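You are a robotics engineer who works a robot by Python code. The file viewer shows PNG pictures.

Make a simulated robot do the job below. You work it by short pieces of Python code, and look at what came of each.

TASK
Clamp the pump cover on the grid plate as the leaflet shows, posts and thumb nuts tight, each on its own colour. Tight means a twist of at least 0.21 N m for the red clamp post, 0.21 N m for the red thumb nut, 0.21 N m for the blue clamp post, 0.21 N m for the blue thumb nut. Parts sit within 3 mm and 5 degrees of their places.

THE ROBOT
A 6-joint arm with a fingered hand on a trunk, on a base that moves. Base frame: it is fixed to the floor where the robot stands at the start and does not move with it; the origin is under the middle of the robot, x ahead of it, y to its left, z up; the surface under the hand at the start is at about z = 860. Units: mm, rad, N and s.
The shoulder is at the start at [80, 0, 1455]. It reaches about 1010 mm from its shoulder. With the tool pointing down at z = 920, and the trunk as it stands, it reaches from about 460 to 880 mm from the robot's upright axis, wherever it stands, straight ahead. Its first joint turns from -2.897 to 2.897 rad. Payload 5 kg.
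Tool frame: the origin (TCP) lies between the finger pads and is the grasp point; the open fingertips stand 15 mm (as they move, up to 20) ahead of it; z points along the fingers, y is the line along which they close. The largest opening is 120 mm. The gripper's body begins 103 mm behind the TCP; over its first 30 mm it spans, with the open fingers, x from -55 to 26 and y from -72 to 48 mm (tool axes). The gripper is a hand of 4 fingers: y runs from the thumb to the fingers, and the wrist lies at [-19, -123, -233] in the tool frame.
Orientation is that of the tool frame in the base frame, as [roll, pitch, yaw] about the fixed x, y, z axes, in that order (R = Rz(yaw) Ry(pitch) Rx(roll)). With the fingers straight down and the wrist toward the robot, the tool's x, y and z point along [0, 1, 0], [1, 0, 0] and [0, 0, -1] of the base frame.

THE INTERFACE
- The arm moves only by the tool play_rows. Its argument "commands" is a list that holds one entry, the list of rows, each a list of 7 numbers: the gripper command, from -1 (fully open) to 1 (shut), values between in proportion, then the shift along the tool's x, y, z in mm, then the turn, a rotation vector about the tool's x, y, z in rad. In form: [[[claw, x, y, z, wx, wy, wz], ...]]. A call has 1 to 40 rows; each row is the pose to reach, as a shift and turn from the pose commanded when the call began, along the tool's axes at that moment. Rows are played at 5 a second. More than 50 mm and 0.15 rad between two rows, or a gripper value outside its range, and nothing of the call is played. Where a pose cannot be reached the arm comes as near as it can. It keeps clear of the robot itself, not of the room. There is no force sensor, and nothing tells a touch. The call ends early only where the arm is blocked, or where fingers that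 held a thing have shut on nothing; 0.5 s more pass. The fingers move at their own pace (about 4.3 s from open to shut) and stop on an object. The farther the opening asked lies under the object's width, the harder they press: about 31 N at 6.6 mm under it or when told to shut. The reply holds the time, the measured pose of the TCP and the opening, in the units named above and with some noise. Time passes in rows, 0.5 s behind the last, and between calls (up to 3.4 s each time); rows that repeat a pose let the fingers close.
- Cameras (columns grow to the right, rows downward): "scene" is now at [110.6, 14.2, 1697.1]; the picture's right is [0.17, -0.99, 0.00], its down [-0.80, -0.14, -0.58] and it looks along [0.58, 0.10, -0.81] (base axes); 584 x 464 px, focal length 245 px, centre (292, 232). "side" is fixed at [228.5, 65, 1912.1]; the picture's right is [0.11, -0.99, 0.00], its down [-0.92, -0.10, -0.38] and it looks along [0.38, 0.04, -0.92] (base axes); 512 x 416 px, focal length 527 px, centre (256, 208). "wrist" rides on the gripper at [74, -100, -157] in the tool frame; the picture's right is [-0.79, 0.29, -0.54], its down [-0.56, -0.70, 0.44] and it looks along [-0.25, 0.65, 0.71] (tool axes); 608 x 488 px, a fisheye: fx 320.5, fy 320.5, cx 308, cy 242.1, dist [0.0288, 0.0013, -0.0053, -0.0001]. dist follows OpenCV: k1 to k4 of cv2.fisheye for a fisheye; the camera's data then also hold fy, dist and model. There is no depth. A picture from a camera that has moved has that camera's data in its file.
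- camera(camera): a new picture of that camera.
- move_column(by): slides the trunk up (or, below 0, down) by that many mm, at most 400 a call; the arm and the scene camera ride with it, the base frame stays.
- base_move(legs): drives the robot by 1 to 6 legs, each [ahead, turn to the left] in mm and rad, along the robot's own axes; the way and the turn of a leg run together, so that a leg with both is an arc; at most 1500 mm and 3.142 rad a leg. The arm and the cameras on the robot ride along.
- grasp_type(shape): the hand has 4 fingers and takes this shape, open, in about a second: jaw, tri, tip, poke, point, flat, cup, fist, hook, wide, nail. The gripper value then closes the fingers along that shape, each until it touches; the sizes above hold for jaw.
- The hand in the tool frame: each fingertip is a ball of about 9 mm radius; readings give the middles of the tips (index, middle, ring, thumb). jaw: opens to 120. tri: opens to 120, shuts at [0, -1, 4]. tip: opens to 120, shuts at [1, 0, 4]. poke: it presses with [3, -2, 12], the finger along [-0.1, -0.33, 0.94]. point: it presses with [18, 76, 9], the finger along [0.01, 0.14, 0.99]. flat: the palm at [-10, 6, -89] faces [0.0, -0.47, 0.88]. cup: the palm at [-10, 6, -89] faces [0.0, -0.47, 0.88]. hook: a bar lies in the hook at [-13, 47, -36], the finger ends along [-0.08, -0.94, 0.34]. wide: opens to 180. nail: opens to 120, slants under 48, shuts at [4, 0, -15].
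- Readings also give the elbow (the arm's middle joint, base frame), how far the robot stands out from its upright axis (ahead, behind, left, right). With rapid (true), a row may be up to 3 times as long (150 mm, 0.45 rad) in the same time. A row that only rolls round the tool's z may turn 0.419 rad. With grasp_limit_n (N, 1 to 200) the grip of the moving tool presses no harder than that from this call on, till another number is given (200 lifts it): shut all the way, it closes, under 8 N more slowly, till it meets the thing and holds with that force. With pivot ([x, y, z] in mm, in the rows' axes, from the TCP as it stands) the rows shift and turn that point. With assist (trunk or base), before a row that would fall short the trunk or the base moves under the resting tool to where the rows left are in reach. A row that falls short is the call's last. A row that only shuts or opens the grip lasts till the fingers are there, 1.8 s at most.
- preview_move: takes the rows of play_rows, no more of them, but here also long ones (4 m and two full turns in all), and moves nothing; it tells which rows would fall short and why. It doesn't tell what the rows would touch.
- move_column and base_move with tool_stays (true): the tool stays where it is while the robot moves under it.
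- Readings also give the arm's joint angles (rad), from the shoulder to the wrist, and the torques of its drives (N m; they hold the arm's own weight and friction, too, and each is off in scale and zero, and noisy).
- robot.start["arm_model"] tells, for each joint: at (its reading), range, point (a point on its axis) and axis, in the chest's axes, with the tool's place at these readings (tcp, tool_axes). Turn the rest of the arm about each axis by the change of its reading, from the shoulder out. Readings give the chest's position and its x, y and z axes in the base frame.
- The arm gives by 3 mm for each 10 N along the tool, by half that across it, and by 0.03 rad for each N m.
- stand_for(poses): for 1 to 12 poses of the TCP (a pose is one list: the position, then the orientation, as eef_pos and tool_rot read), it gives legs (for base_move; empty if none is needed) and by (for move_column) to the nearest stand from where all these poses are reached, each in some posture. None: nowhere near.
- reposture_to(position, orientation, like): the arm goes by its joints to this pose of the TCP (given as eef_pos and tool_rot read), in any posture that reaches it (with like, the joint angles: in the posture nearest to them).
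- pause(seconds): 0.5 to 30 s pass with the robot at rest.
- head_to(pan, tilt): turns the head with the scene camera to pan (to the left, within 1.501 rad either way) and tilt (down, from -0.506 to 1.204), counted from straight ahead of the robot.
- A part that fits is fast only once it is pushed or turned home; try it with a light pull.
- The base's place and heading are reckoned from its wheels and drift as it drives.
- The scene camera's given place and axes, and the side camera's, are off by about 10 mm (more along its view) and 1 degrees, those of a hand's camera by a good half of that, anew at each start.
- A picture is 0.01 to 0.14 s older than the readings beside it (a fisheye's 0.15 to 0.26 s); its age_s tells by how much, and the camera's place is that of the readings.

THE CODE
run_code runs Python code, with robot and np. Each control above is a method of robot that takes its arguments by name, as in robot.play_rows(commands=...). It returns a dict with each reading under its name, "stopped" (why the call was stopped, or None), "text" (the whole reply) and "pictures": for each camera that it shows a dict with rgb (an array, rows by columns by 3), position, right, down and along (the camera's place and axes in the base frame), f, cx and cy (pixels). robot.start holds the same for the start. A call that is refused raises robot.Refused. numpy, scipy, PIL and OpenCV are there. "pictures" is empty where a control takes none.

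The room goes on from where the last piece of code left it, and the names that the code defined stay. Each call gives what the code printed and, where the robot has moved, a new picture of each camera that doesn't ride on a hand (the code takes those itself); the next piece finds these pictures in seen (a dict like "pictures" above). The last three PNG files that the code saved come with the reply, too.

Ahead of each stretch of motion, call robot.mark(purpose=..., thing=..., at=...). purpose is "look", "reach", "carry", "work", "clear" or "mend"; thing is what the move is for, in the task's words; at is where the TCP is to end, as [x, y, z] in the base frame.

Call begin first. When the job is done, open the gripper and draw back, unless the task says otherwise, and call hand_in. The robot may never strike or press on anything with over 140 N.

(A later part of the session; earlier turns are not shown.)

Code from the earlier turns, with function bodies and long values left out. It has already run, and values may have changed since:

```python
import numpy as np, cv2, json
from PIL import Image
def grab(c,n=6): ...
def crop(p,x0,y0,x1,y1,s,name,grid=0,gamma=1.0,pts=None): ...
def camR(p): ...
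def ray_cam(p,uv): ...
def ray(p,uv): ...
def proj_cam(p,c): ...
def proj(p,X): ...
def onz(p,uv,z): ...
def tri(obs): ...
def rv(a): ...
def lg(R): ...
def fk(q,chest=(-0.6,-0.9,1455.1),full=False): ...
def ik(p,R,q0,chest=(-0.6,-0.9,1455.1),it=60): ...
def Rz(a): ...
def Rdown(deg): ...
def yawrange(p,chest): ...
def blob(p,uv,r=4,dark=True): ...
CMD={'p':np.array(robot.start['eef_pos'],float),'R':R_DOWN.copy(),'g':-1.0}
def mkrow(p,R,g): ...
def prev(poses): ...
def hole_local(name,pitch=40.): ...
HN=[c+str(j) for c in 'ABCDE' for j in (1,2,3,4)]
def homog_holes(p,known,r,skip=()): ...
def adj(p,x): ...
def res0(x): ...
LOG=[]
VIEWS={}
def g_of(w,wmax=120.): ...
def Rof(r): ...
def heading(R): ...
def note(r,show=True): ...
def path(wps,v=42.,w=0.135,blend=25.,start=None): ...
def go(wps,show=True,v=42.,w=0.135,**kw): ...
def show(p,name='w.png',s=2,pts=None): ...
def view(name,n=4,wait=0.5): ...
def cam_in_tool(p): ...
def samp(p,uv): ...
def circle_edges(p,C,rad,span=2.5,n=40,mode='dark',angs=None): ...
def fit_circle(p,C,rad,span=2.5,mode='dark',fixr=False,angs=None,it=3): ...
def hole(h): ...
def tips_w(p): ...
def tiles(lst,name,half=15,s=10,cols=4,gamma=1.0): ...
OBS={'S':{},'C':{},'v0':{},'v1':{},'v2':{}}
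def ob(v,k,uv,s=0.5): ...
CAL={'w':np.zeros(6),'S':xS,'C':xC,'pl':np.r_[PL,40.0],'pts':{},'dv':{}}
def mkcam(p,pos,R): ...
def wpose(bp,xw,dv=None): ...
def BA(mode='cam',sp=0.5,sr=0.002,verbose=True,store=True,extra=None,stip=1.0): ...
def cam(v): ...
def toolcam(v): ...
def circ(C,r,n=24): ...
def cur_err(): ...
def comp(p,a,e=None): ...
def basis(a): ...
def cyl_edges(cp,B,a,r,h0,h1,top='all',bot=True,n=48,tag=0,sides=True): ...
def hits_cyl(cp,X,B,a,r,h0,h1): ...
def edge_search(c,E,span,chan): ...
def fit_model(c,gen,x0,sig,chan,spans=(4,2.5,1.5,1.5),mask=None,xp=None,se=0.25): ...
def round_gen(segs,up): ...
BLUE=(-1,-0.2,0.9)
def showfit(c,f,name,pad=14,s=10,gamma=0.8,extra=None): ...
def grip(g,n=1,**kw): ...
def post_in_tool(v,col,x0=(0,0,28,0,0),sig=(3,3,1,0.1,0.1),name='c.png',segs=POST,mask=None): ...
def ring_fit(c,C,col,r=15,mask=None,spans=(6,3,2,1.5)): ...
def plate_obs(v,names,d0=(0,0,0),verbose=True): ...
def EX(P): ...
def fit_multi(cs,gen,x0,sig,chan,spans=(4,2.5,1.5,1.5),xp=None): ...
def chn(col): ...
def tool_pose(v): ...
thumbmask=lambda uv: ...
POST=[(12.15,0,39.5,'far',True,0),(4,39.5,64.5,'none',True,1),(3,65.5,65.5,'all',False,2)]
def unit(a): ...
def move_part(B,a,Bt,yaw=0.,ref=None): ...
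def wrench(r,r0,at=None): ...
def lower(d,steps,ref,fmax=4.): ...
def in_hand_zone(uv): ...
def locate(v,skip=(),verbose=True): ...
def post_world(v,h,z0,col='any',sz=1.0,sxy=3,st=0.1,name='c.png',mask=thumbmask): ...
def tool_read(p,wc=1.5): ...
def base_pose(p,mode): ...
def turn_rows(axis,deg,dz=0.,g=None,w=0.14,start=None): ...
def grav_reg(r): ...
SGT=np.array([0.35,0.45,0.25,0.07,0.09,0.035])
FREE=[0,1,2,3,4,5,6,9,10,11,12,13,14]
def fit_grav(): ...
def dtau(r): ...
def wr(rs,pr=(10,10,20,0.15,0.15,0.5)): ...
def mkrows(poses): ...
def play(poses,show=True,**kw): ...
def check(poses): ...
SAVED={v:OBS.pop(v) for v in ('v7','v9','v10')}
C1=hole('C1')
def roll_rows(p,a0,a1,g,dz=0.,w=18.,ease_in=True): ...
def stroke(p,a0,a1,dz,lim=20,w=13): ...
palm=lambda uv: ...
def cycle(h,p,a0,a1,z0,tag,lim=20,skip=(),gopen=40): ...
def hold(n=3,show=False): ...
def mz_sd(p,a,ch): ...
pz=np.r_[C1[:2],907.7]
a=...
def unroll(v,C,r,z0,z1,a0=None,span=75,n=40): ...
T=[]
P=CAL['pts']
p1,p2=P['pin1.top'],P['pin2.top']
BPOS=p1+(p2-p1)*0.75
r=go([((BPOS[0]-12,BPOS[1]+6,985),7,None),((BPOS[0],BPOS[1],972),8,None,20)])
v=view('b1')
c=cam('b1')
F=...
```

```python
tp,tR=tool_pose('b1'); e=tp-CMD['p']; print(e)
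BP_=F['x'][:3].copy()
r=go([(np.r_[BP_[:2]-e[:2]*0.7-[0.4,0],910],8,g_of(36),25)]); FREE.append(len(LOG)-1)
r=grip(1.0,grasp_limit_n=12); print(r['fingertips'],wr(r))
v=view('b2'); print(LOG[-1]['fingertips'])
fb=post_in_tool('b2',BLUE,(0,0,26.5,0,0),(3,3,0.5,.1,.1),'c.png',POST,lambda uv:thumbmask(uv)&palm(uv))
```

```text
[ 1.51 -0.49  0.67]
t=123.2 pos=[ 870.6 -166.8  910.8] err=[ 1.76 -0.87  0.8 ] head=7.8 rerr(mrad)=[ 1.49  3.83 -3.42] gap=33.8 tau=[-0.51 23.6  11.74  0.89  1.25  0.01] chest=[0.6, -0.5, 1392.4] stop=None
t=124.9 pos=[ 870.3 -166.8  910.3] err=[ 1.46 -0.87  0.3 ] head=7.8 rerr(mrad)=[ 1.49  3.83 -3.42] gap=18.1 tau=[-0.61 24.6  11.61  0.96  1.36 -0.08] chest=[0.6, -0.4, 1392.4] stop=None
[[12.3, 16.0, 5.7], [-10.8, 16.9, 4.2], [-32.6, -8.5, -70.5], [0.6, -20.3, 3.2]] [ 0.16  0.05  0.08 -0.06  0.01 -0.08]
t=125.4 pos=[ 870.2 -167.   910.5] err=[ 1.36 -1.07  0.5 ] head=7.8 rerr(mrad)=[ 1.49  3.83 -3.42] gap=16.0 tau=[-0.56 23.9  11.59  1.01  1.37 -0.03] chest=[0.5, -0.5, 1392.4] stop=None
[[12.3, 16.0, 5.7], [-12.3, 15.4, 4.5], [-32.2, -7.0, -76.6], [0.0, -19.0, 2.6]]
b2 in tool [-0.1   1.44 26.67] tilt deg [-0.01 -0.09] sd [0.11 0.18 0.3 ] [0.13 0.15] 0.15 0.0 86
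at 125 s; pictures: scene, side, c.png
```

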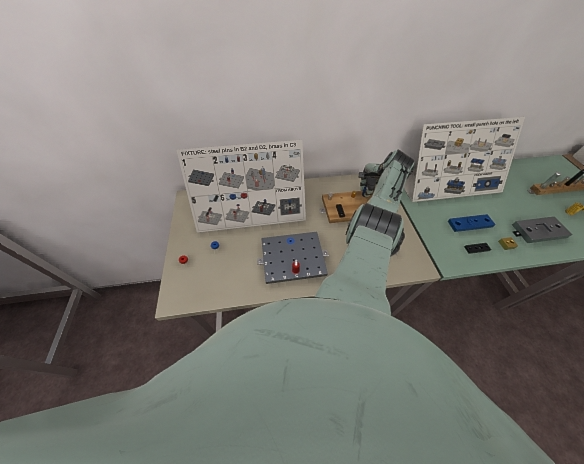

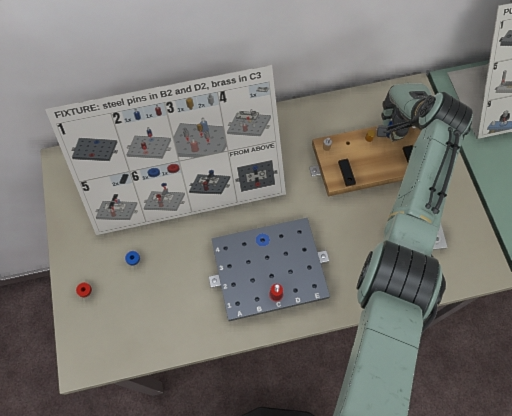

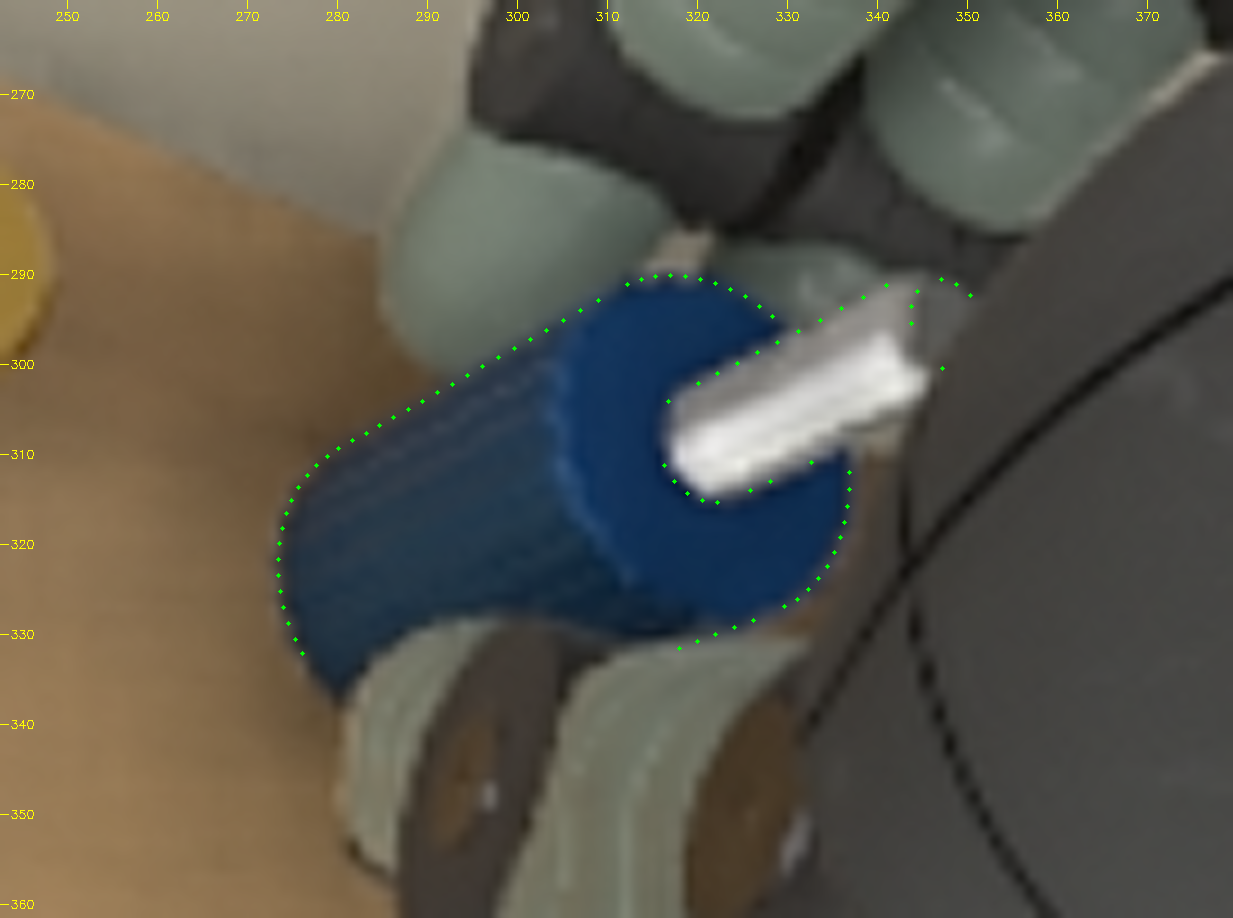

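```python
C4=hole('C4'); print(C4,[yawrange(np.r_[C4[:2],z],(0,0,1530))[0] for z in (905,925,940)])
robot.mark(purpose='carry',thing='blue clamp post',at=[float(C4[0]),float(C4[1]),911])
p0=CMD['p'].copy()
r=go([(p0+[0,0,18],None,None,8)]); print(wr(r))
z0=r['chest position'][2]
r=note(robot.move_column(by=138),False); CMD['p']=CMD['p']+[0,0,138]; LOG[-1]['cmd_p']=CMD['p'].copy(); print(r['eef_pos'],CMD['p'],r['chest position']); FREE.append(len(LOG)-1)
Rt=Rdown(160); tgt=C4+[0,0,20]-Rt@fb['x'][:3]
r=go([((640,20,985),95,None),(tgt+[0,0,14],140,None),(tgt,160,None)])
v=view('b3'); FREE.append(len(LOG)-1); print(LOG[-1]['fingertips'])
locate('b3',('C1','C4'))
fb=post_in_tool('b3','any',fb['x'],(3,3,0.3,.1,.1),'c.png',POST,lambda uv:thumbmask(uv)&palm(uv))
tp,tR=tool_pose('b3'); print(tp-CMD['p'],tp+tR@fb['x'][:3]-C4,np.degrees((tR@np.r_[fb['x'][3:],-1])[:2]))
c=cam('b3'); show(v,pts=np.vstack([proj(c,np.array([hole(h) for h in HN]))]))
```

```text
[590.78  98.35 877.87] [[-154, 161], [-114, 181], [-104, 161]]
t=126.5 pos=[ 869.9 -167.7  928. ] err=[ 1.06 -1.77  0.  ] head=8.1 rerr(mrad)=[1.76 1.86 2.58] gap=17.4 tau=[-0.63 24.33 12.3   0.99  1.42  0.03] chest=[0.8, -0.5, 1392.4] stop=None
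[ 0.43 -0.12 -0.49 -0.01  0.02  0.08]
[871.5, -166.7, 1065.4] [ 868.84 -165.93 1066.  ] [0.1, -0.1, 1528.6]
t=133.8 pos=[594.6  95.1 924.5] err=[ 2.5  -2.66 -0.03] head=159.9 rerr(mrad)=[-3.36 -0.47 -2.14] gap=16.9 tau=[-0.94 19.83  9.33  0.82 -1.17  0.01] chest=[-0.2, -0.2, 1528.6] stop=None
t=134.3 pos=[594.7  95.3 924.5] err=[ 2.6  -2.46 -0.03] head=159.8 rerr(mrad)=[-5.24  0.22 -3.13] gap=15.4 tau=[-0.74 19.59  9.34  0.87 -1.14 -0.01] chest=[-0.1, 0.0, 1528.6] stop=None
[[11.7, 16.1, 5.0], [-11.0, 16.0, 3.9], [-33.0, -5.0, -77.9], [0.2, -18.8, 4.1]]
b3 dv [ 1.02 -0.08 -0.4 ] [-0.26 -0.68 -1.29] ['B1', 'C2', 'C3', 'D1', 'D2', 'D4', 'E1', 'E2', 'E3', 'E4'] rms 0.18
b3 in tool [ 0.64  1.36 26.68] tilt deg [-0.96  0.92] sd [0.1  0.17 0.25] [0.13 0.17] 0.23 0.02 87
[ 2.19 -1.29 -0.35] [ 2.02 -2.1  19.63] [-0.54  1.41]
at 134 s; pictures: scene, side, c.png, w.png
```

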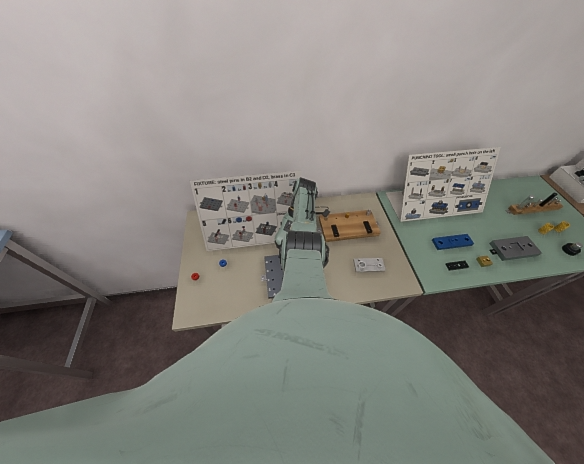

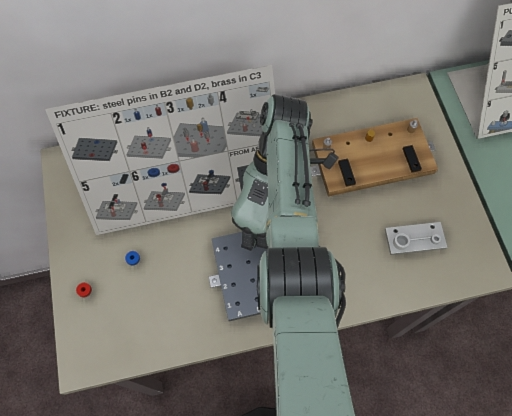

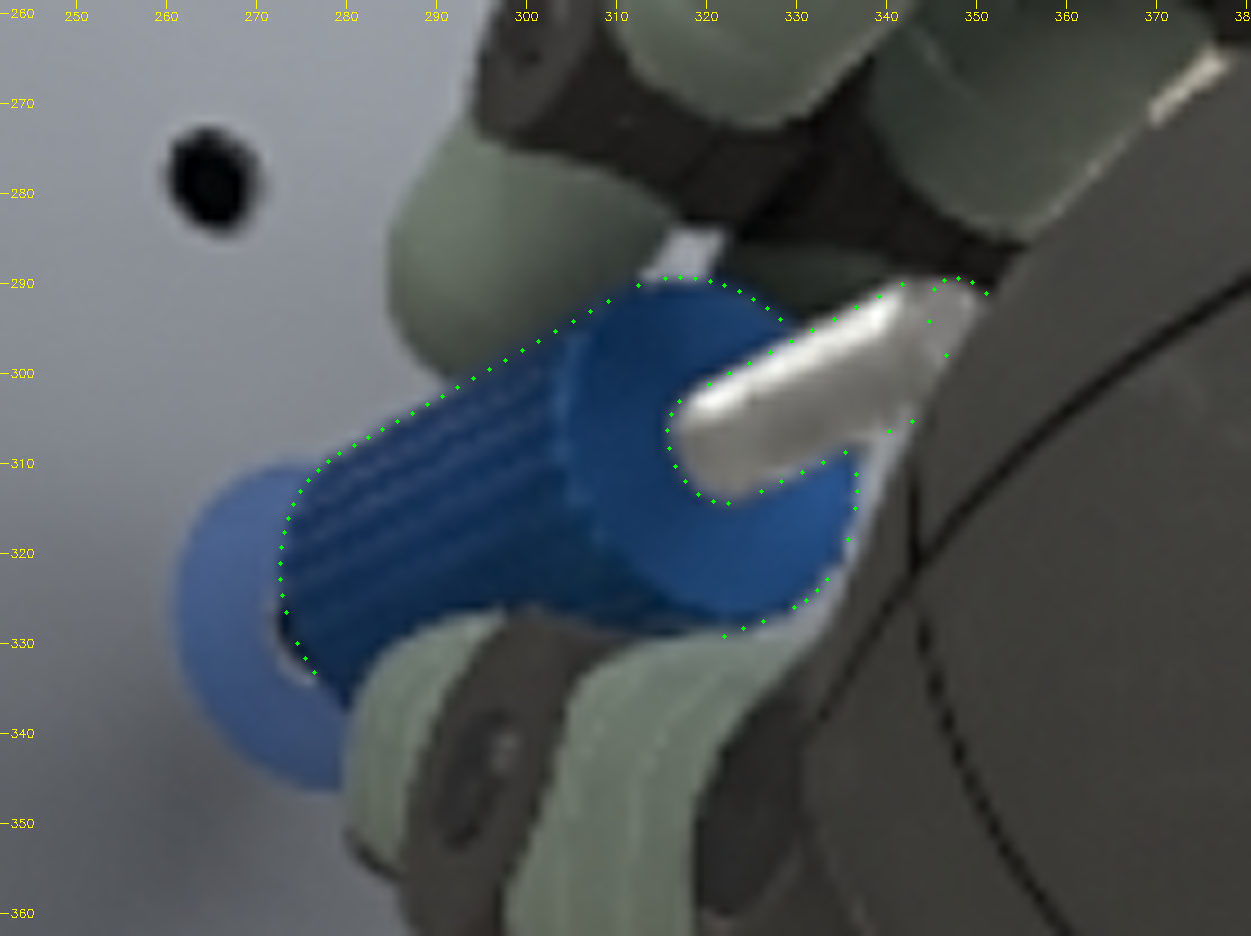

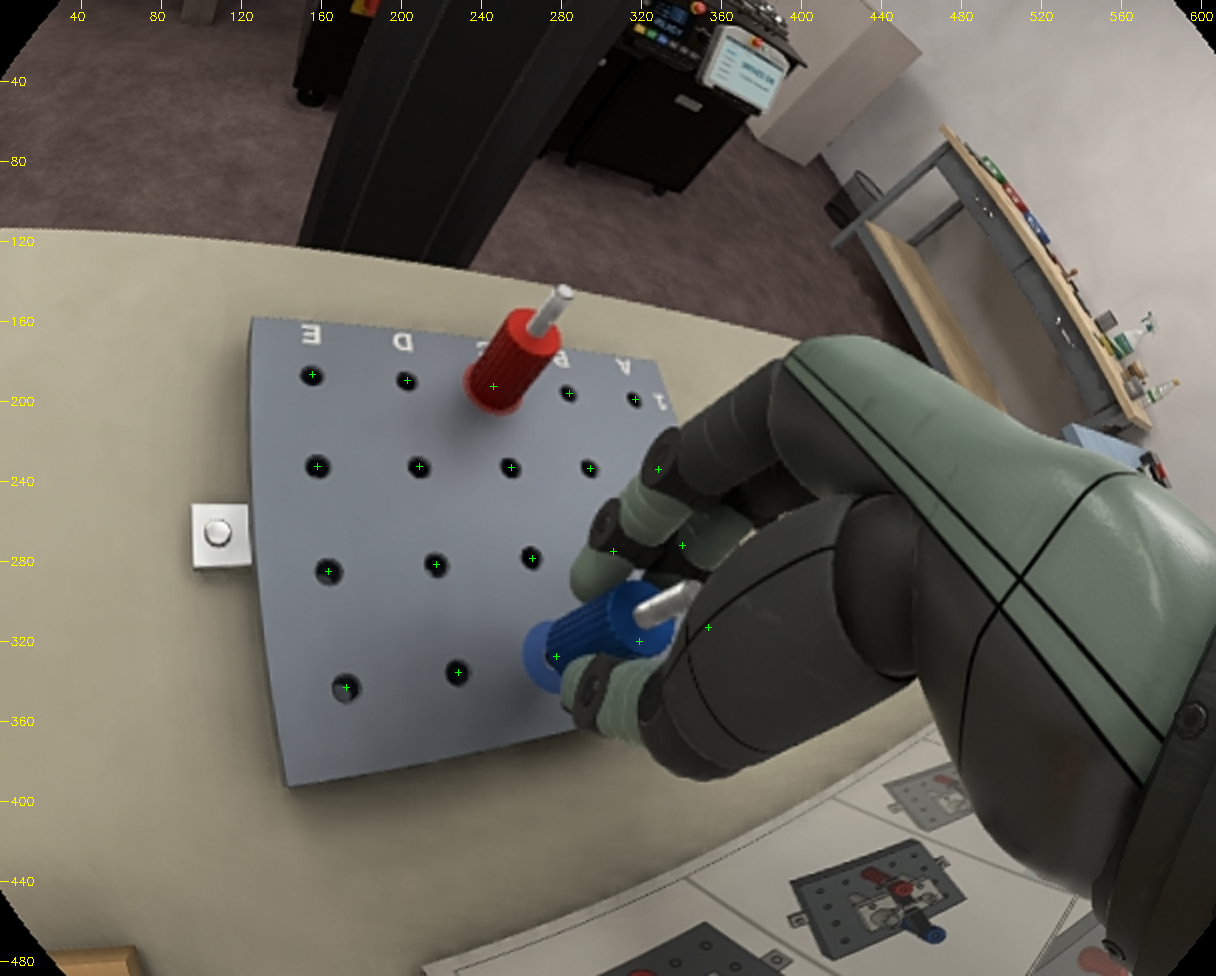

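```python
xb=np.array([0.45,1.4,26.7,-0.009,0.010])
B=tp+tR@xb[:3]; a=tR@np.r_[xb[3:],-1]
pp,RR=move_part(B,a,C4+[0,0,11.5])
r=go([(pp,RR,None,6)])
v=view('b4'); FREE.append(len(LOG)-1); locate('b4',('C1','C4'))
fb=post_in_tool('b4','any',fb['x'],(3,3,0.3,.1,.1),'c.png',POST,lambda uv:thumbmask(uv)&palm(uv))
tp,tR=tool_pose('b4'); off=tp+tR@xb[:3]-C4; print(tp-CMD['p'],off,np.degrees((tR@np.r_[xb[3:],-1])[:2]))
f=ring_fit(cam('b4'),C4,BLUE,14.5,mask=lambda uv:(uv[:,0]<277)); print('ring',f['x'][:3]-C4,f['n'],f['med'])
fit_grav()
```

```text
t=135.3 pos=[591.6  97.3 916.7] err=[ 1.38 -1.96  0.26] head=159.8 rerr(mrad)=[-4.18 -2.28 -3.11] gap=15.4 tau=[-0.56 20.4   8.91  0.77 -1.09 -0.1 ] chest=[-0.1, 0.2, 1528.6] stop=None
t=135.8 pos=[591.6  97.2 916.3] err=[ 1.38 -2.06 -0.14] head=159.8 rerr(mrad)=[-4.18 -2.28 -3.11] gap=15.4 tau=[-0.56 20.16  8.91  0.86 -1.11 -0.1 ] chest=[-0.1, 0.1, 1528.6] stop=None
b4 dv [ 1.24 -0.35 -0.21] [-0.77 -0.48 -0.41] ['B1', 'C2', 'C3', 'D1', 'D2', 'D3', 'D4', 'E1', 'E2', 'E3', 'E4'] rms 0.18
b4 in tool [ 0.61  1.31 26.76] tilt deg [-1.18  1.27] sd [0.09 0.15 0.24] [0.15 0.2 ] 0.2 0.01 84
[ 1.96 -1.48 -0.15] [-0.17 -0.2  11.73] [-0.13  0.01]
ring [-0.01  0.23 -0.  ] 31 0.07713352956912878
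grav rms [0.33 0.47 0.18 0.05 0.07 0.04] 39
at 136 s; pictures: scene, side, c.png
```

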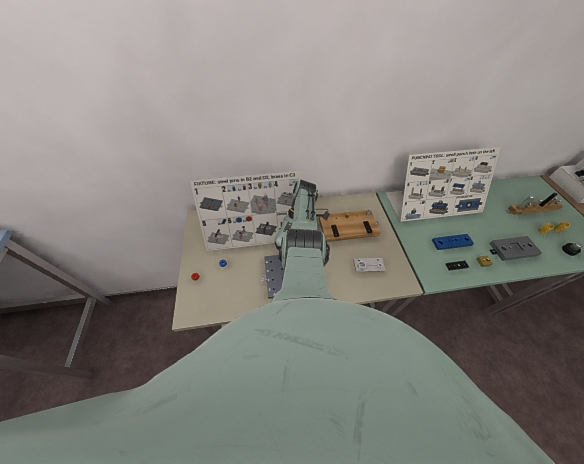

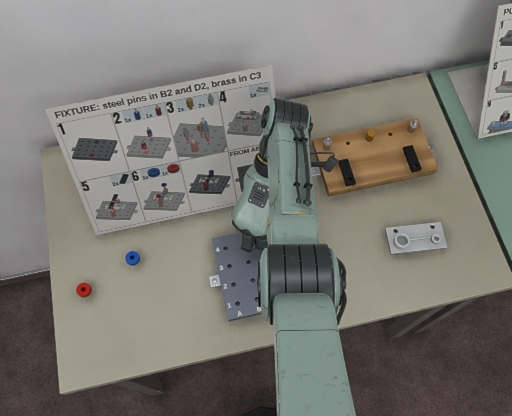

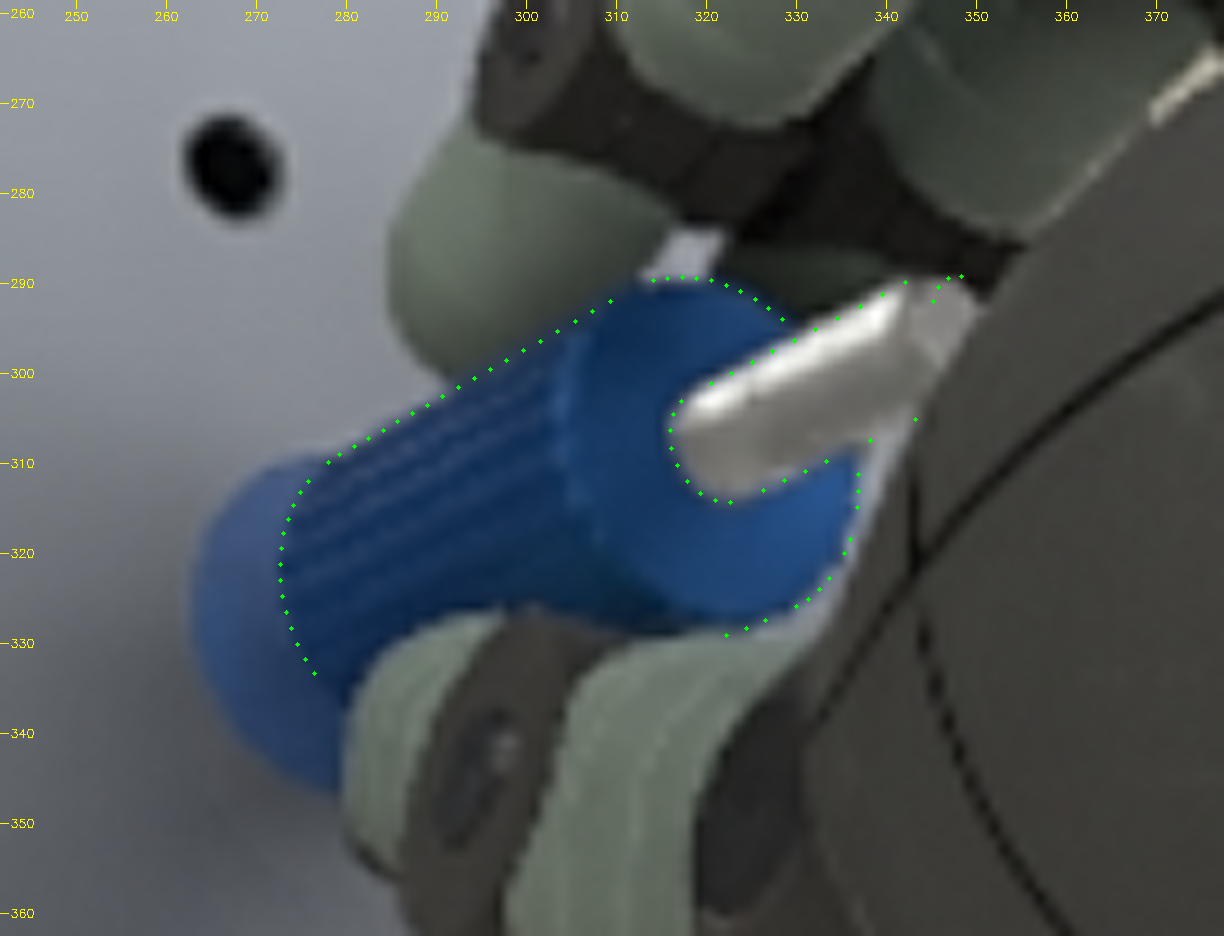

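```python
r=go([(CMD['p']+[0.15,0.35,-7.3],None,None,3)]); w=wr(r); print(w)
v=view('b5',wait=0); locate('b5',('C1','C4')); SAVED['b5']=OBS.pop('b5')
F=post_world('b5','C4',6.3,sz=3,sxy=0.02,st=0.0005,mask=lambda uv:thumbmask(uv)&palm(uv)); hgt=F['x'][2]-C4[2]
def errC4(a): return np.array([np.interp(a,[-135,-60,60,160],[1.3,.3,.3,2.0]),np.interp(a,[-135,-60,60,160],[0,-.6,-.8,-1.5]),0])
if 5.3<hgt<7.3 and w[2]>1.5:
    robot.mark(purpose='work',thing='blue clamp post',at=[float(x) for x in CMD['p']])
    rows=turn_rows(C4,-292,-0.8,start=(CMD['p']+errC4(160),CMD['R'],1.0),w=0.14)
    rows=[(q[0]-errC4(heading(q[1])),q[1],q[2]) for q in rows]; print(len(rows))
    assert check(rows); r=play(rows); print(wr(r),r['fingertips'])
    v=view('b6'); print(wr(LOG[-1])); locate('b6',('C1','C4')); SAVED['b6']=OBS.pop('b6')
    F=post_world('b6','C4',5.3,sz=3,sxy=0.02,st=0.0005,mask=lambda uv:thumbmask(uv)&palm(uv)); show(v)
```

```text
t=136.7 pos=[593.1  99.1 910. ] err=[ 2.73 -0.51  0.86] head=159.8 rerr(mrad)=[-4.18 -2.28 -3.11] gap=15.3 tau=[ 0.1  19.86  8.83  0.6  -1.03  0.02] chest=[-0.0, 0.0, 1528.3] stop=None
[-0.62  1.18 -0.29 -0.03 -0.01  0.06]
b5 dv [ 1.09 -1.14  0.76] [-0.24  0.45 -1.61] ['A1', 'B1', 'C2', 'C3', 'D1', 'D2', 'D3', 'D4', 'E1', 'E2', 'E3', 'E4'] rms 0.15
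b5 post-hole [-0.02 -0.02  6.37] tilt [-0.04 -0.02] 0.25 84
at 137 s; pictures: scene, side, c.png
```

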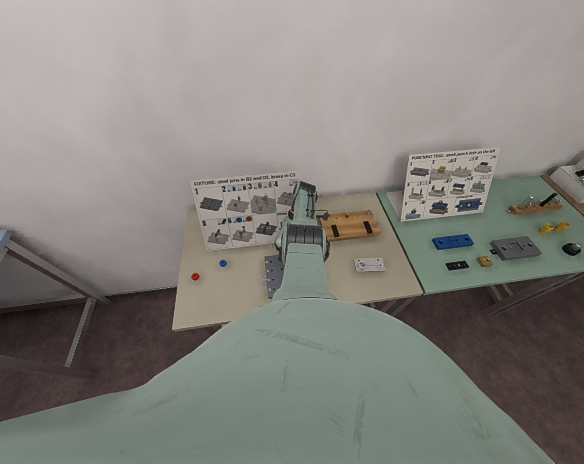

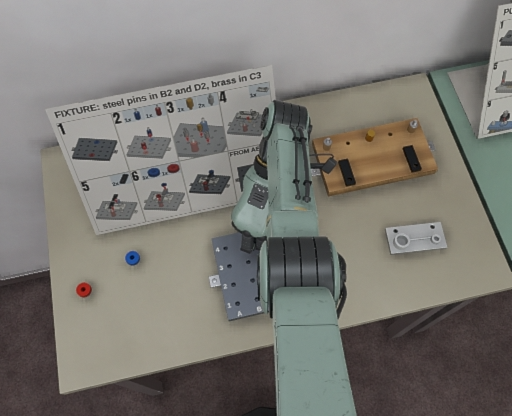

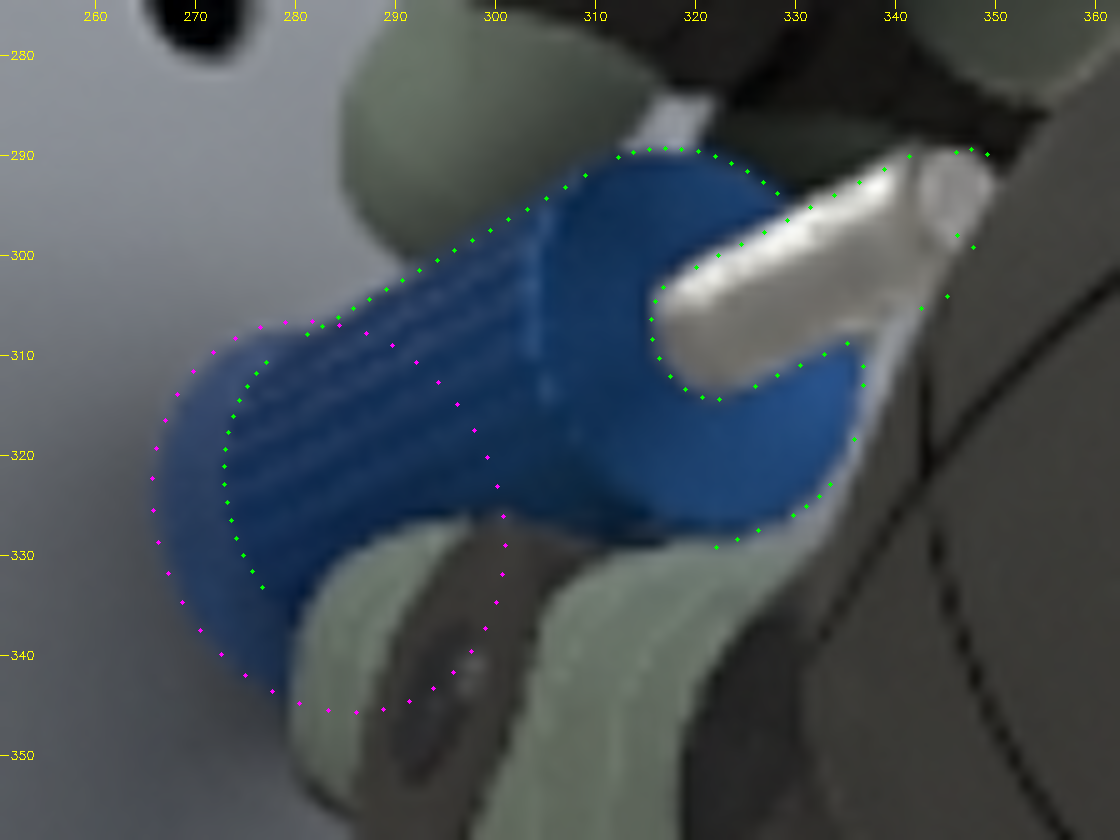

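```python
robot.mark(purpose='work',thing='blue clamp post',at=[float(x) for x in CMD['p']])
rows=turn_rows(C4,-292,-0.3,start=(CMD['p']+errC4(160)-[0,0,1.2],CMD['R'],1.0),w=0.14)
rows=[(q[0]-errC4(heading(q[1])),q[1],q[2]) for q in rows]; print(len(rows))
assert check(rows); r=play(rows); print(wr(r),r['fingertips'])
v=view('b6'); print(wr(LOG[-1])); locate('b6',('C1','C4')); SAVED['b6']=OBS.pop('b6')
F=post_world('b6','C4',5.3,sz=3,sxy=0.02,st=0.0005,mask=lambda uv:thumbmask(uv)&palm(uv)); show(v)
```

```text
38
t=144.9 pos=[590.6  98.9 908.8] err=[ 0.26 -0.86  1.16] head=-132.3 rerr(mrad)=[ 5.17  1.87 -5.93] gap=16.0 tau=[ 1.   17.97  9.41 -1.13 -1.09  0.18] chest=[0.6, 0.2, 1527.4] stop=None
[-0.79  3.14 -0.66  0.02  0.03  0.06] [[11.7, 14.4, 4.7], [-11.0, 16.0, 3.9], [-33.0, -5.0, -77.9], [-0.5, -19.9, 3.0]]
t=145.4 pos=[590.6  98.9 908.8] err=[ 0.26 -0.86  1.16] head=-132.1 rerr(mrad)=[ 3.68  3.22 -1.9 ] gap=16.0 tau=[ 1.68 18.25  8.8  -0.99 -1.18  0.13] chest=[0.9, 0.5, 1527.5] stop=None
[-0.71  3.62 -0.27 -0.13 -0.1   0.13]
b6 dv [ 0.54 -0.37 -0.02] [-1.51  0.23 -0.66] ['A4', 'D4', 'E2', 'E3', 'E4'] rms 0.12
b6 post-hole [-0.    0.01  4.82] tilt [-0.    0.02] 0.27 77
at 145 s; pictures: scene, side, c.png, w.png
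```

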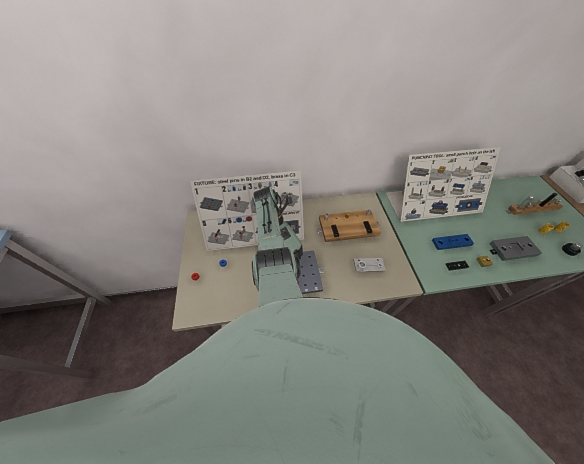

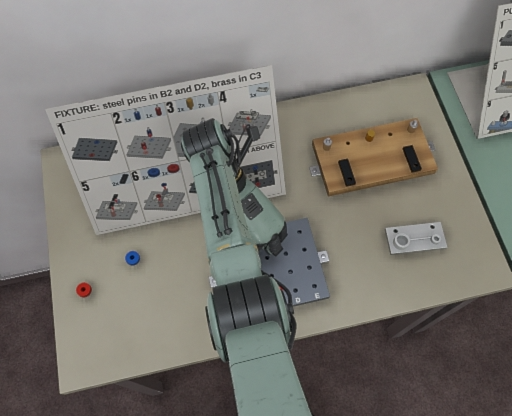

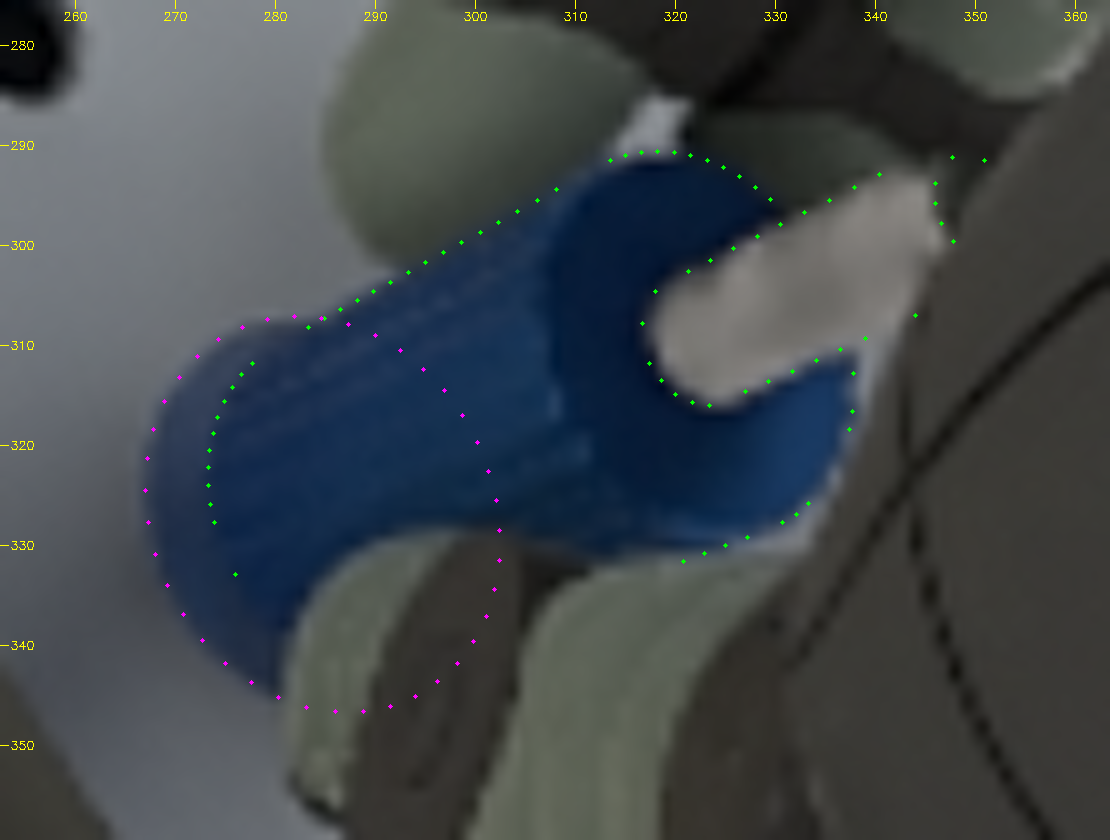

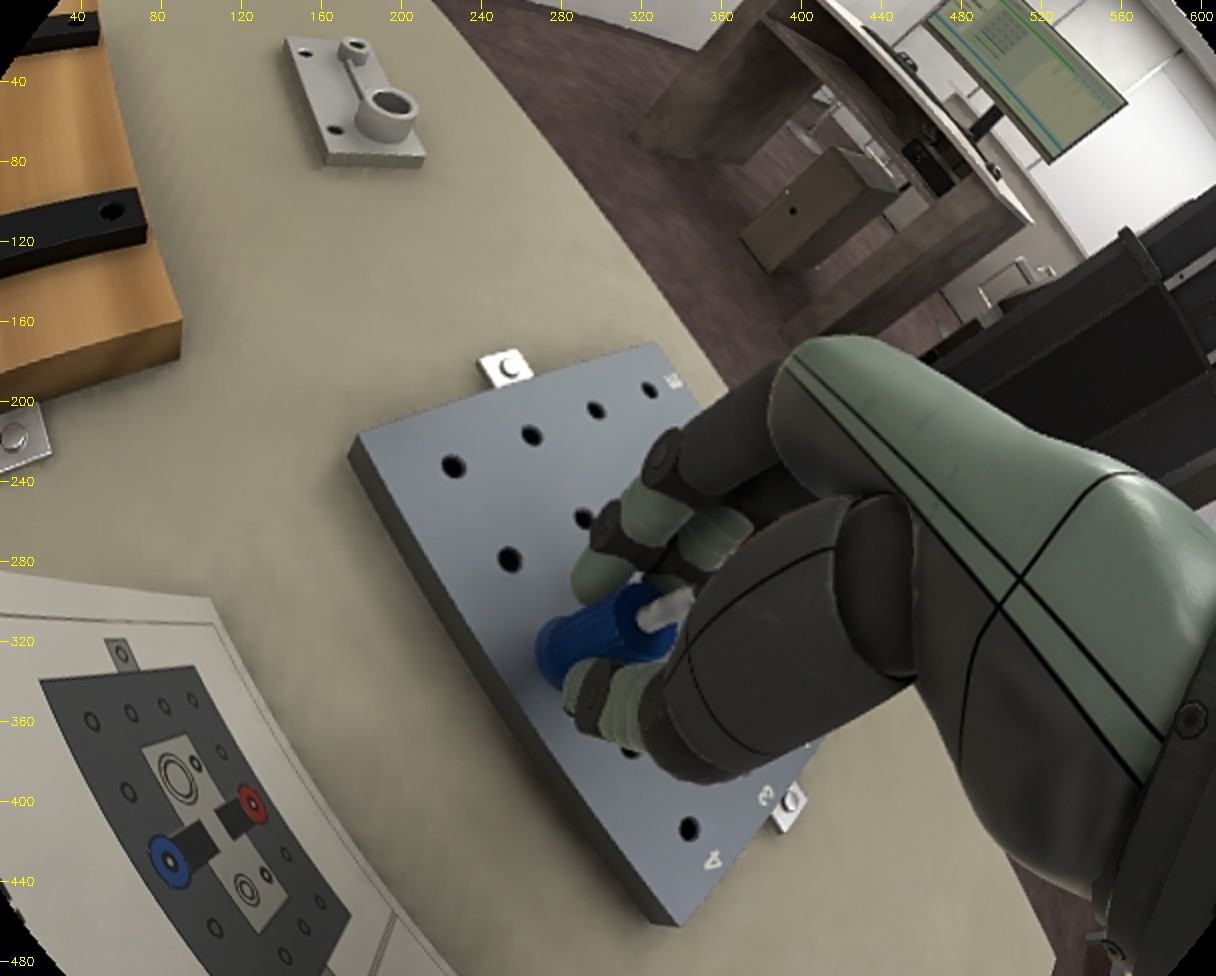

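```python
def roll2(C,z,a0,a1,g,dz=0.,w=18.,err=lambda a:np.zeros(3)):
    L=abs(a1-a0)/w; ta=min(2.,L); n=int(np.ceil(L+ta)); out=[]
    for k in range(1,n+1):
        u=k/n*(L+ta); s=(u*u/(2*ta) if u<ta else (L-(L+ta-u)**2/(2*ta) if u>L else u-ta/2))/L; a=a0+(a1-a0)*s
        out.append((np.r_[C[:2],z+dz*s]-err(a),Rdown(a),g))
    return out
r=grip(g_of(40),show=False); FREE.append(len(LOG)-1)
a=heading(CMD['R']); z=5.0
for k in range(3):
    rows=roll2(C4,CMD['p'][2],a,160,g_of(40),908.5-CMD['p'][2],err=errC4); assert check(rows); play(rows,False); FREE.append(len(LOG)-1)
    rows=roll2(C4,908.5,160,-140,1.0,-1.0,13,errC4); assert check(rows)
    r=play([(CMD['p'],CMD['R'],1.0)]+rows,grasp_limit_n=15); w=wr(r); print('   ',w,r['fingertips']); a=-140
    if w[5]>0.3: break
    grip(g_of(40),show=False); FREE.append(len(LOG)-1); t=f'b7{k}'
    view(t,wait=0); locate(t,('C1','C4'),False); SAVED[t]=OBS.pop(t); F=post_world(t,'C4',z-1.04,sz=3,sxy=0.02,st=0.0005,mask=palm)
    z2=F['x'][2]-C4[2]
    if z-z2<0.4: break
    z=z2
```

```text
t=159.1 pos=[591.8  98.2 908. ] err=[ 2.32 -0.15  0.5 ] head=-139.8 rerr(mrad)=[ 1.43 -4.8   2.67] gap=16.2 tau=[ 1.44 18.9   9.5  -1.22 -0.41  0.21] chest=[0.6, 0.2, 1527.7] stop=None
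    [-3.23  3.52  1.15  0.02  0.01  0.06] [[10.9, 15.2, 4.1], [-11.7, 15.4, 4.4], [-33.4, -6.7, -76.9], [-1.8, -18.7, 3.2]]
b70 post-hole [-0.    0.05  3.83] tilt [-0.    0.06] 0.56 91
t=172.2 pos=[590.7  99.  906.8] err=[ 1.22  0.65 -0.7 ] head=-139.7 rerr(mrad)=[-9.44 -5.87  4.66] gap=16.5 tau=[ 4.38 19.97 10.72 -2.08  0.16  0.33] chest=[-1.5, 0.1, 1527.8] stop=None
    [-6.81  7.2   0.97 -0.25 -0.07  0.16] [[11.9, 14.2, 4.3], [-12.3, 13.3, 3.6], [-33.0, -4.8, -78.2], [-2.8, -20.5, 3.4]]
b71 post-hole [0.   0.03 2.64] tilt [-0.    0.04] 0.49 95
t=186.2 pos=[590.5  98.  906.9] err=[ 1.02 -0.35 -0.6 ] head=-140.1 rerr(mrad)=[-7.03 -2.51 -2.34] gap=15.6 tau=[ 2.71 20.46 10.59 -1.26 -0.96  0.2 ] chest=[0.2, 0.4, 1528.0] stop=None
    [-3.11  4.37 -2.87 -0.3  -0.1   0.2 ] [[11.9, 14.1, 5.6], [-12.2, 14.0, 4.3], [-32.1, -4.9, -78.0], [-1.4, -20.3, 2.5]]
b72 post-hole [0.   0.04 1.58] tilt [-0.01  0.06] 0.34 99
at 188 s; pictures: scene, side, c.png
```

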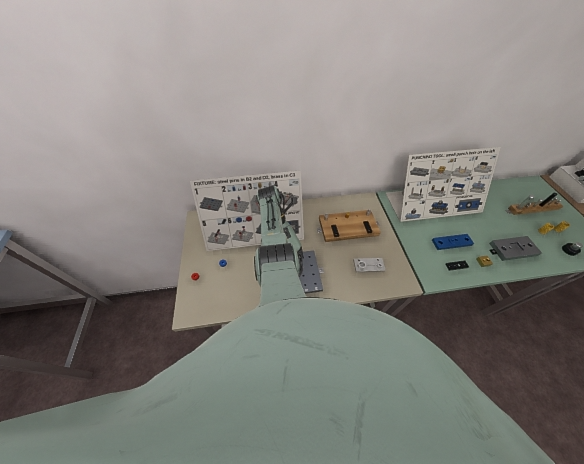

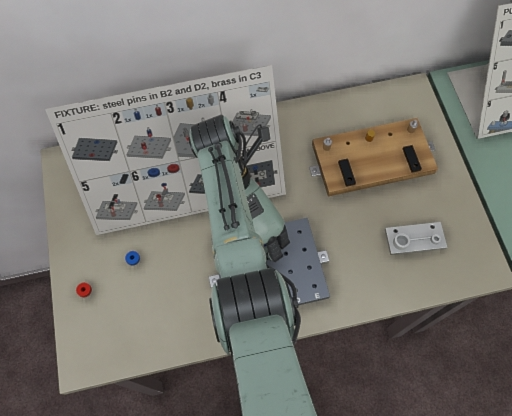

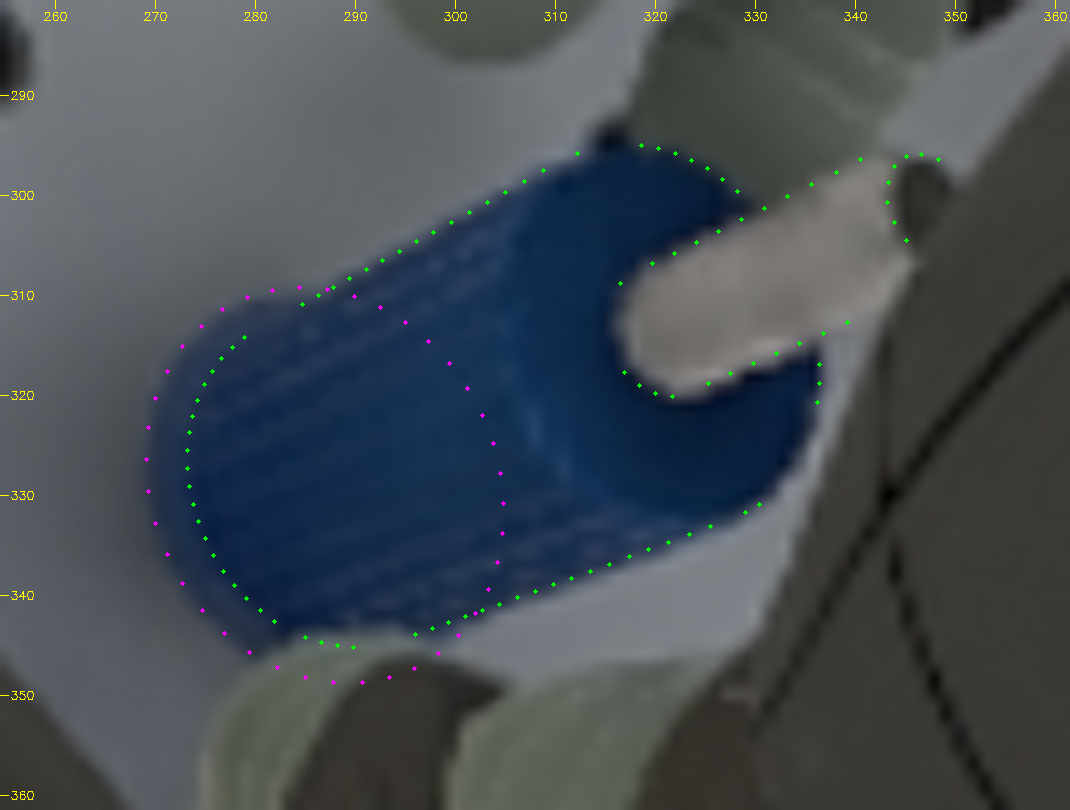

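```python
fit_grav()
rows=roll2(C4,CMD['p'][2],-140,160,g_of(40),908.3-CMD['p'][2],err=errC4); assert check(rows); play(rows,False); FREE.append(len(LOG)-1)
rows=roll2(C4,908.3,160,20,1.0,-0.5,13,errC4)
r=play([(CMD['p'],CMD['R'],1.0)]+rows,grasp_limit_n=200); w=wr(r); print('   ',w,r['fingertips']); a=20
def tighten(C,a,amin,err=lambda a:np.zeros(3),big=28,goal=0.42):
    w=wr(LOG[-1]); r=LOG[-1]
    while a>amin:
        ye=lg(Rof(r)@CMD['R'].T)[2]*1000; th=r['fingertips'][3][0]
        if w[5]>goal and ye>12: print('tight'); break
        st=10 if (w[5]>0.25 or ye>11) else (16 if th<-3 else big); st=min(st,a-amin)
        r=play(roll2(C,CMD['p'][2],a,a-st,1.0,-st/360*1.25,8,err)); a-=st; w=wr(r); print('   ',a,w,r['fingertips'])
    return a
a=tighten(C4,a,-142)
```

```text
grav rms [0.33 0.5  0.19 0.05 0.07 0.03] 46
t=197.3 pos=[592.5  97.2 908.2] err=[ 2.02 -1.89  0.4 ] head=19.7 rerr(mrad)=[ 4.46 -6.46 -4.87] gap=12.2 tau=[ 1.75 12.5  14.21 -0.04  3.14 -0.17] chest=[-0.3, 0.8, 1527.3] stop=None
    [-4.41  3.46 -1.54 -0.1   0.23 -0.  ] [[11.1, 13.6, 4.8], [-12.5, 12.5, 4.0], [-33.2, -4.9, -77.0], [1.1, -19.3, 3.7]]
t=198.8 pos=[592.7  97.7 908.1] err=[ 1.92 -0.65  0.4 ] head=-8.0 rerr(mrad)=[ 1.62 -2.85  0.83] gap=12.0 tau=[ 3.47 12.28 13.47 -1.57  2.43 -0.05] chest=[-0.3, 1.2, 1527.3] stop=None
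    -8 [-5.12  6.19 -0.82 -0.16  0.03  0.02] [[11.1, 13.6, 4.8], [-12.5, 12.5, 4.0], [-33.2, -4.9, -77.0], [0.3, -19.2, 3.3]]
t=200.2 pos=[591.8  98.1 907.5] err=[ 1.02 -0.25 -0.11] head=-35.9 rerr(mrad)=[ 4.95 -6.8   1.51] gap=12.1 tau=[ 4.42 11.51 12.3  -2.29  1.3   0.  ] chest=[-1.0, -0.0, 1526.8] stop=None
    -36 [-4.63  7.67  0.24 -0.27 -0.04 -0.07] [[11.0, 11.4, 5.1], [-12.5, 12.5, 4.0], [-33.2, -4.9, -77.0], [-2.0, -20.3, 2.9]]
t=201.7 pos=[592.4  98.3 906.3] err=[ 1.62 -0.05 -1.21] head=-64.0 rerr(mrad)=[-1.06 -8.3   0.2 ] gap=11.9 tau=[ 1.29 14.08 11.73 -1.76  0.48  0.05] chest=[-0.8, -0.5, 1526.8] stop=None
    -64 [-1.65  3.06 -1.92 -0.07 -0.07  0.04] [[11.0, 11.4, 5.1], [-13.3, 13.7, 3.8], [-33.2, -4.9, -77.0], [-4.2, -20.0, 3.6]]
t=202.8 pos=[592.6  99.2 907.6] err=[1.82 0.85 0.15] head=-80.0 rerr(mrad)=[ -1.8  -10.47  -0.55] gap=11.9 tau=[ 1.83 15.71 11.3  -1.52  1.    0.19] chest=[-0.2, 1.0, 1526.7] stop=None
    -80 [-5.14  2.88  1.   -0.19 -0.1   0.05] [[11.0, 11.4, 5.1], [-13.3, 13.7, 3.8], [-33.2, -4.9, -77.0], [-4.2, -20.0, 3.6]]
t=203.9 pos=[592.6  98.7 907.6] err=[1.82 0.35 0.2 ] head=-95.8 rerr(mrad)=[ 0.76 -8.12  3.73] gap=12.5 tau=[ 1.71 16.38 10.92 -1.34  0.07  0.23] chest=[-1.3, 2.3, 1528.4] stop=None
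    -96 [-2.83  2.73 -0.3  -0.21 -0.09  0.21] [[11.2, 12.1, 4.2], [-13.3, 13.7, 3.8], [-33.2, -4.9, -77.0], [-4.2, -20.0, 3.6]]
t=205.1 pos=[592.2  96.2 907.5] err=[ 1.42 -2.15  0.16] head=-111.7 rerr(mrad)=[-1.31 -4.86  4.97] gap=12.4 tau=[-0.44 15.41  9.   -0.15 -1.35  0.13] chest=[-1.1, 1.8, 1528.4] stop=None
    -112 [ 2.3  -0.18  0.29 -0.07 -0.06  0.38] [[9.8, 11.8, 3.8], [-12.5, 14.5, 3.7], [-33.2, -4.9, -77.0], [-5.4, -19.0, 1.9]]
t=205.9 pos=[591.7  95.8 907.5] err=[ 0.92 -2.55  0.19] head=-121.2 rerr(mrad)=[-7.58 -3.55 13.49] gap=11.9 tau=[-0.04 16.67  9.44 -0.15 -0.89  0.23] chest=[0.2, -0.1, 1526.3] stop=None
    -122 [ 0.1  -0.04  0.98 -0.12 -0.03  0.43] [[9.8, 11.8, 3.8], [-12.5, 14.5, 3.7], [-33.2, -4.9, -77.0], [-5.4, -19.0, 1.9]]
tight
at 206 s; pictures: scene, side
```

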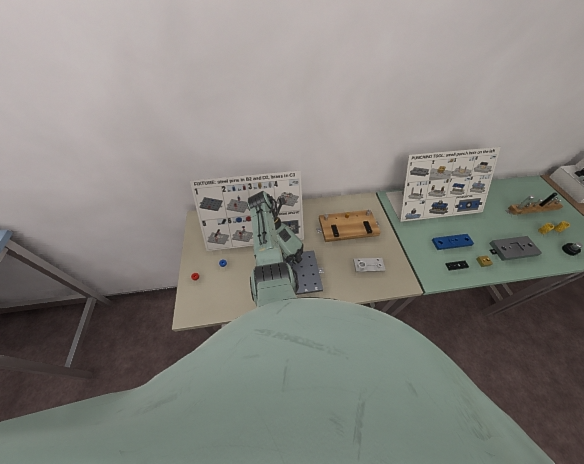

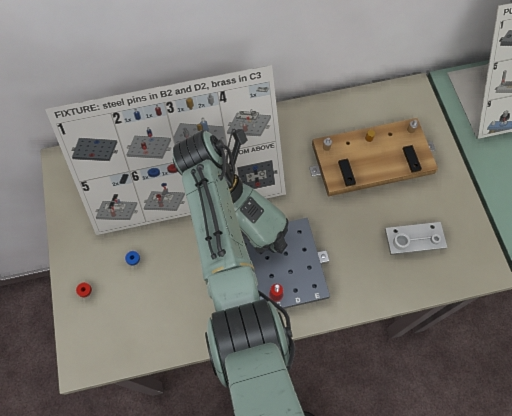

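```python
r=play(roll2(C4,CMD['p'][2],a,a-7,1.0,0,5,errC4)); a-=7; print(wr(r),r['fingertips']); hold(1,True)
robot.mark(purpose='clear',thing='blue clamp post',at=[float(C4[0]),float(C4[1]),975])
r=grip(g_of(46)); FREE.append(len(LOG)-1); print(wr(r))
view('b8',wait=0); locate('b8',('C1','C4')); F=post_world('b8','C4',1,sz=3,sxy=0.02,st=0.0005,mask=palm)
b1=VIEWS['b1']; b2=VIEWS['b2']
tiles([(b1,(72.5,230)),(b1,(81,260.5)),(b1,(139,299)),(b1,(204,315)),(b1,(26,304)),(b1,(65,398)),(b1,(261.5,457)),(b1,(307,479)),(b1,(102,338.5)),(VIEWS['b6'],(56.5,106)),(VIEWS['b6'],(168,65)),(VIEWS['b6'],(152.5,26))],'a.png',half=15,s=10,gamma=0.7)
show(b2)
```

```text
t=206.7 pos=[592.4  96.1 907.8] err=[ 2.84 -2.3   0.49] head=-128.4 rerr(mrad)=[-0.77  3.18 10.68] gap=11.9 tau=[-0.62 16.02  7.93  0.25 -1.3   0.3 ] chest=[0.7, 0.2, 1526.3] stop=None
[ 1.85 -0.59  2.48  0.02 -0.03  0.55] [[9.8, 11.8, 3.8], [-12.5, 14.5, 3.7], [-33.2, -4.9, -77.0], [-6.0, -20.6, 2.1]]
t=207.2 pos=[589.   91.2 906.1] err=[-0.56 -7.2  -1.21] head=-128.9 rerr(mrad)=[-2.76  8.66  1.7 ] gap=11.3 tau=[-7.54 21.2  11.26  1.49 -0.04 -0.26] chest=[0.9, -3.4, 1526.7] stop=None
hold wrench [ -0.96 -11.41  -1.63   0.4    0.22  -0.12] dtau [-6.82  3.49  1.92  1.82  0.88 -0.22] each Mz [-0.12] [[8.3, 7.7, 3.0], [-12.3, 9.1, 3.6], [-33.2, -4.9, -77.0], [17.9, 1.4, -4.6]] 11.3
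t=208.7 pos=[591.3  96.  906.1] err=[ 1.74 -2.4  -1.21] head=-128.9 rerr(mrad)=[-0.61  1.78  1.68] gap=47.1 tau=[-0.71 17.37  9.16 -0.4  -0.89 -0.03] chest=[-0.4, 0.3, 1527.0] stop=None
[ 0.07  0.29  0.53  0.04  0.02 -0.03]
b8 dv [ 1.45 -1.68 -0.54] [-0.15 -0.27  0.08] ['A4', 'D4', 'E2', 'E3', 'E4'] rms 0.11
b8 post-hole [-0.    0.03  0.57] tilt [-0.01  0.03] 0.28 92
at 209 s; pictures: scene, side, c.png, a.png, w.png
```

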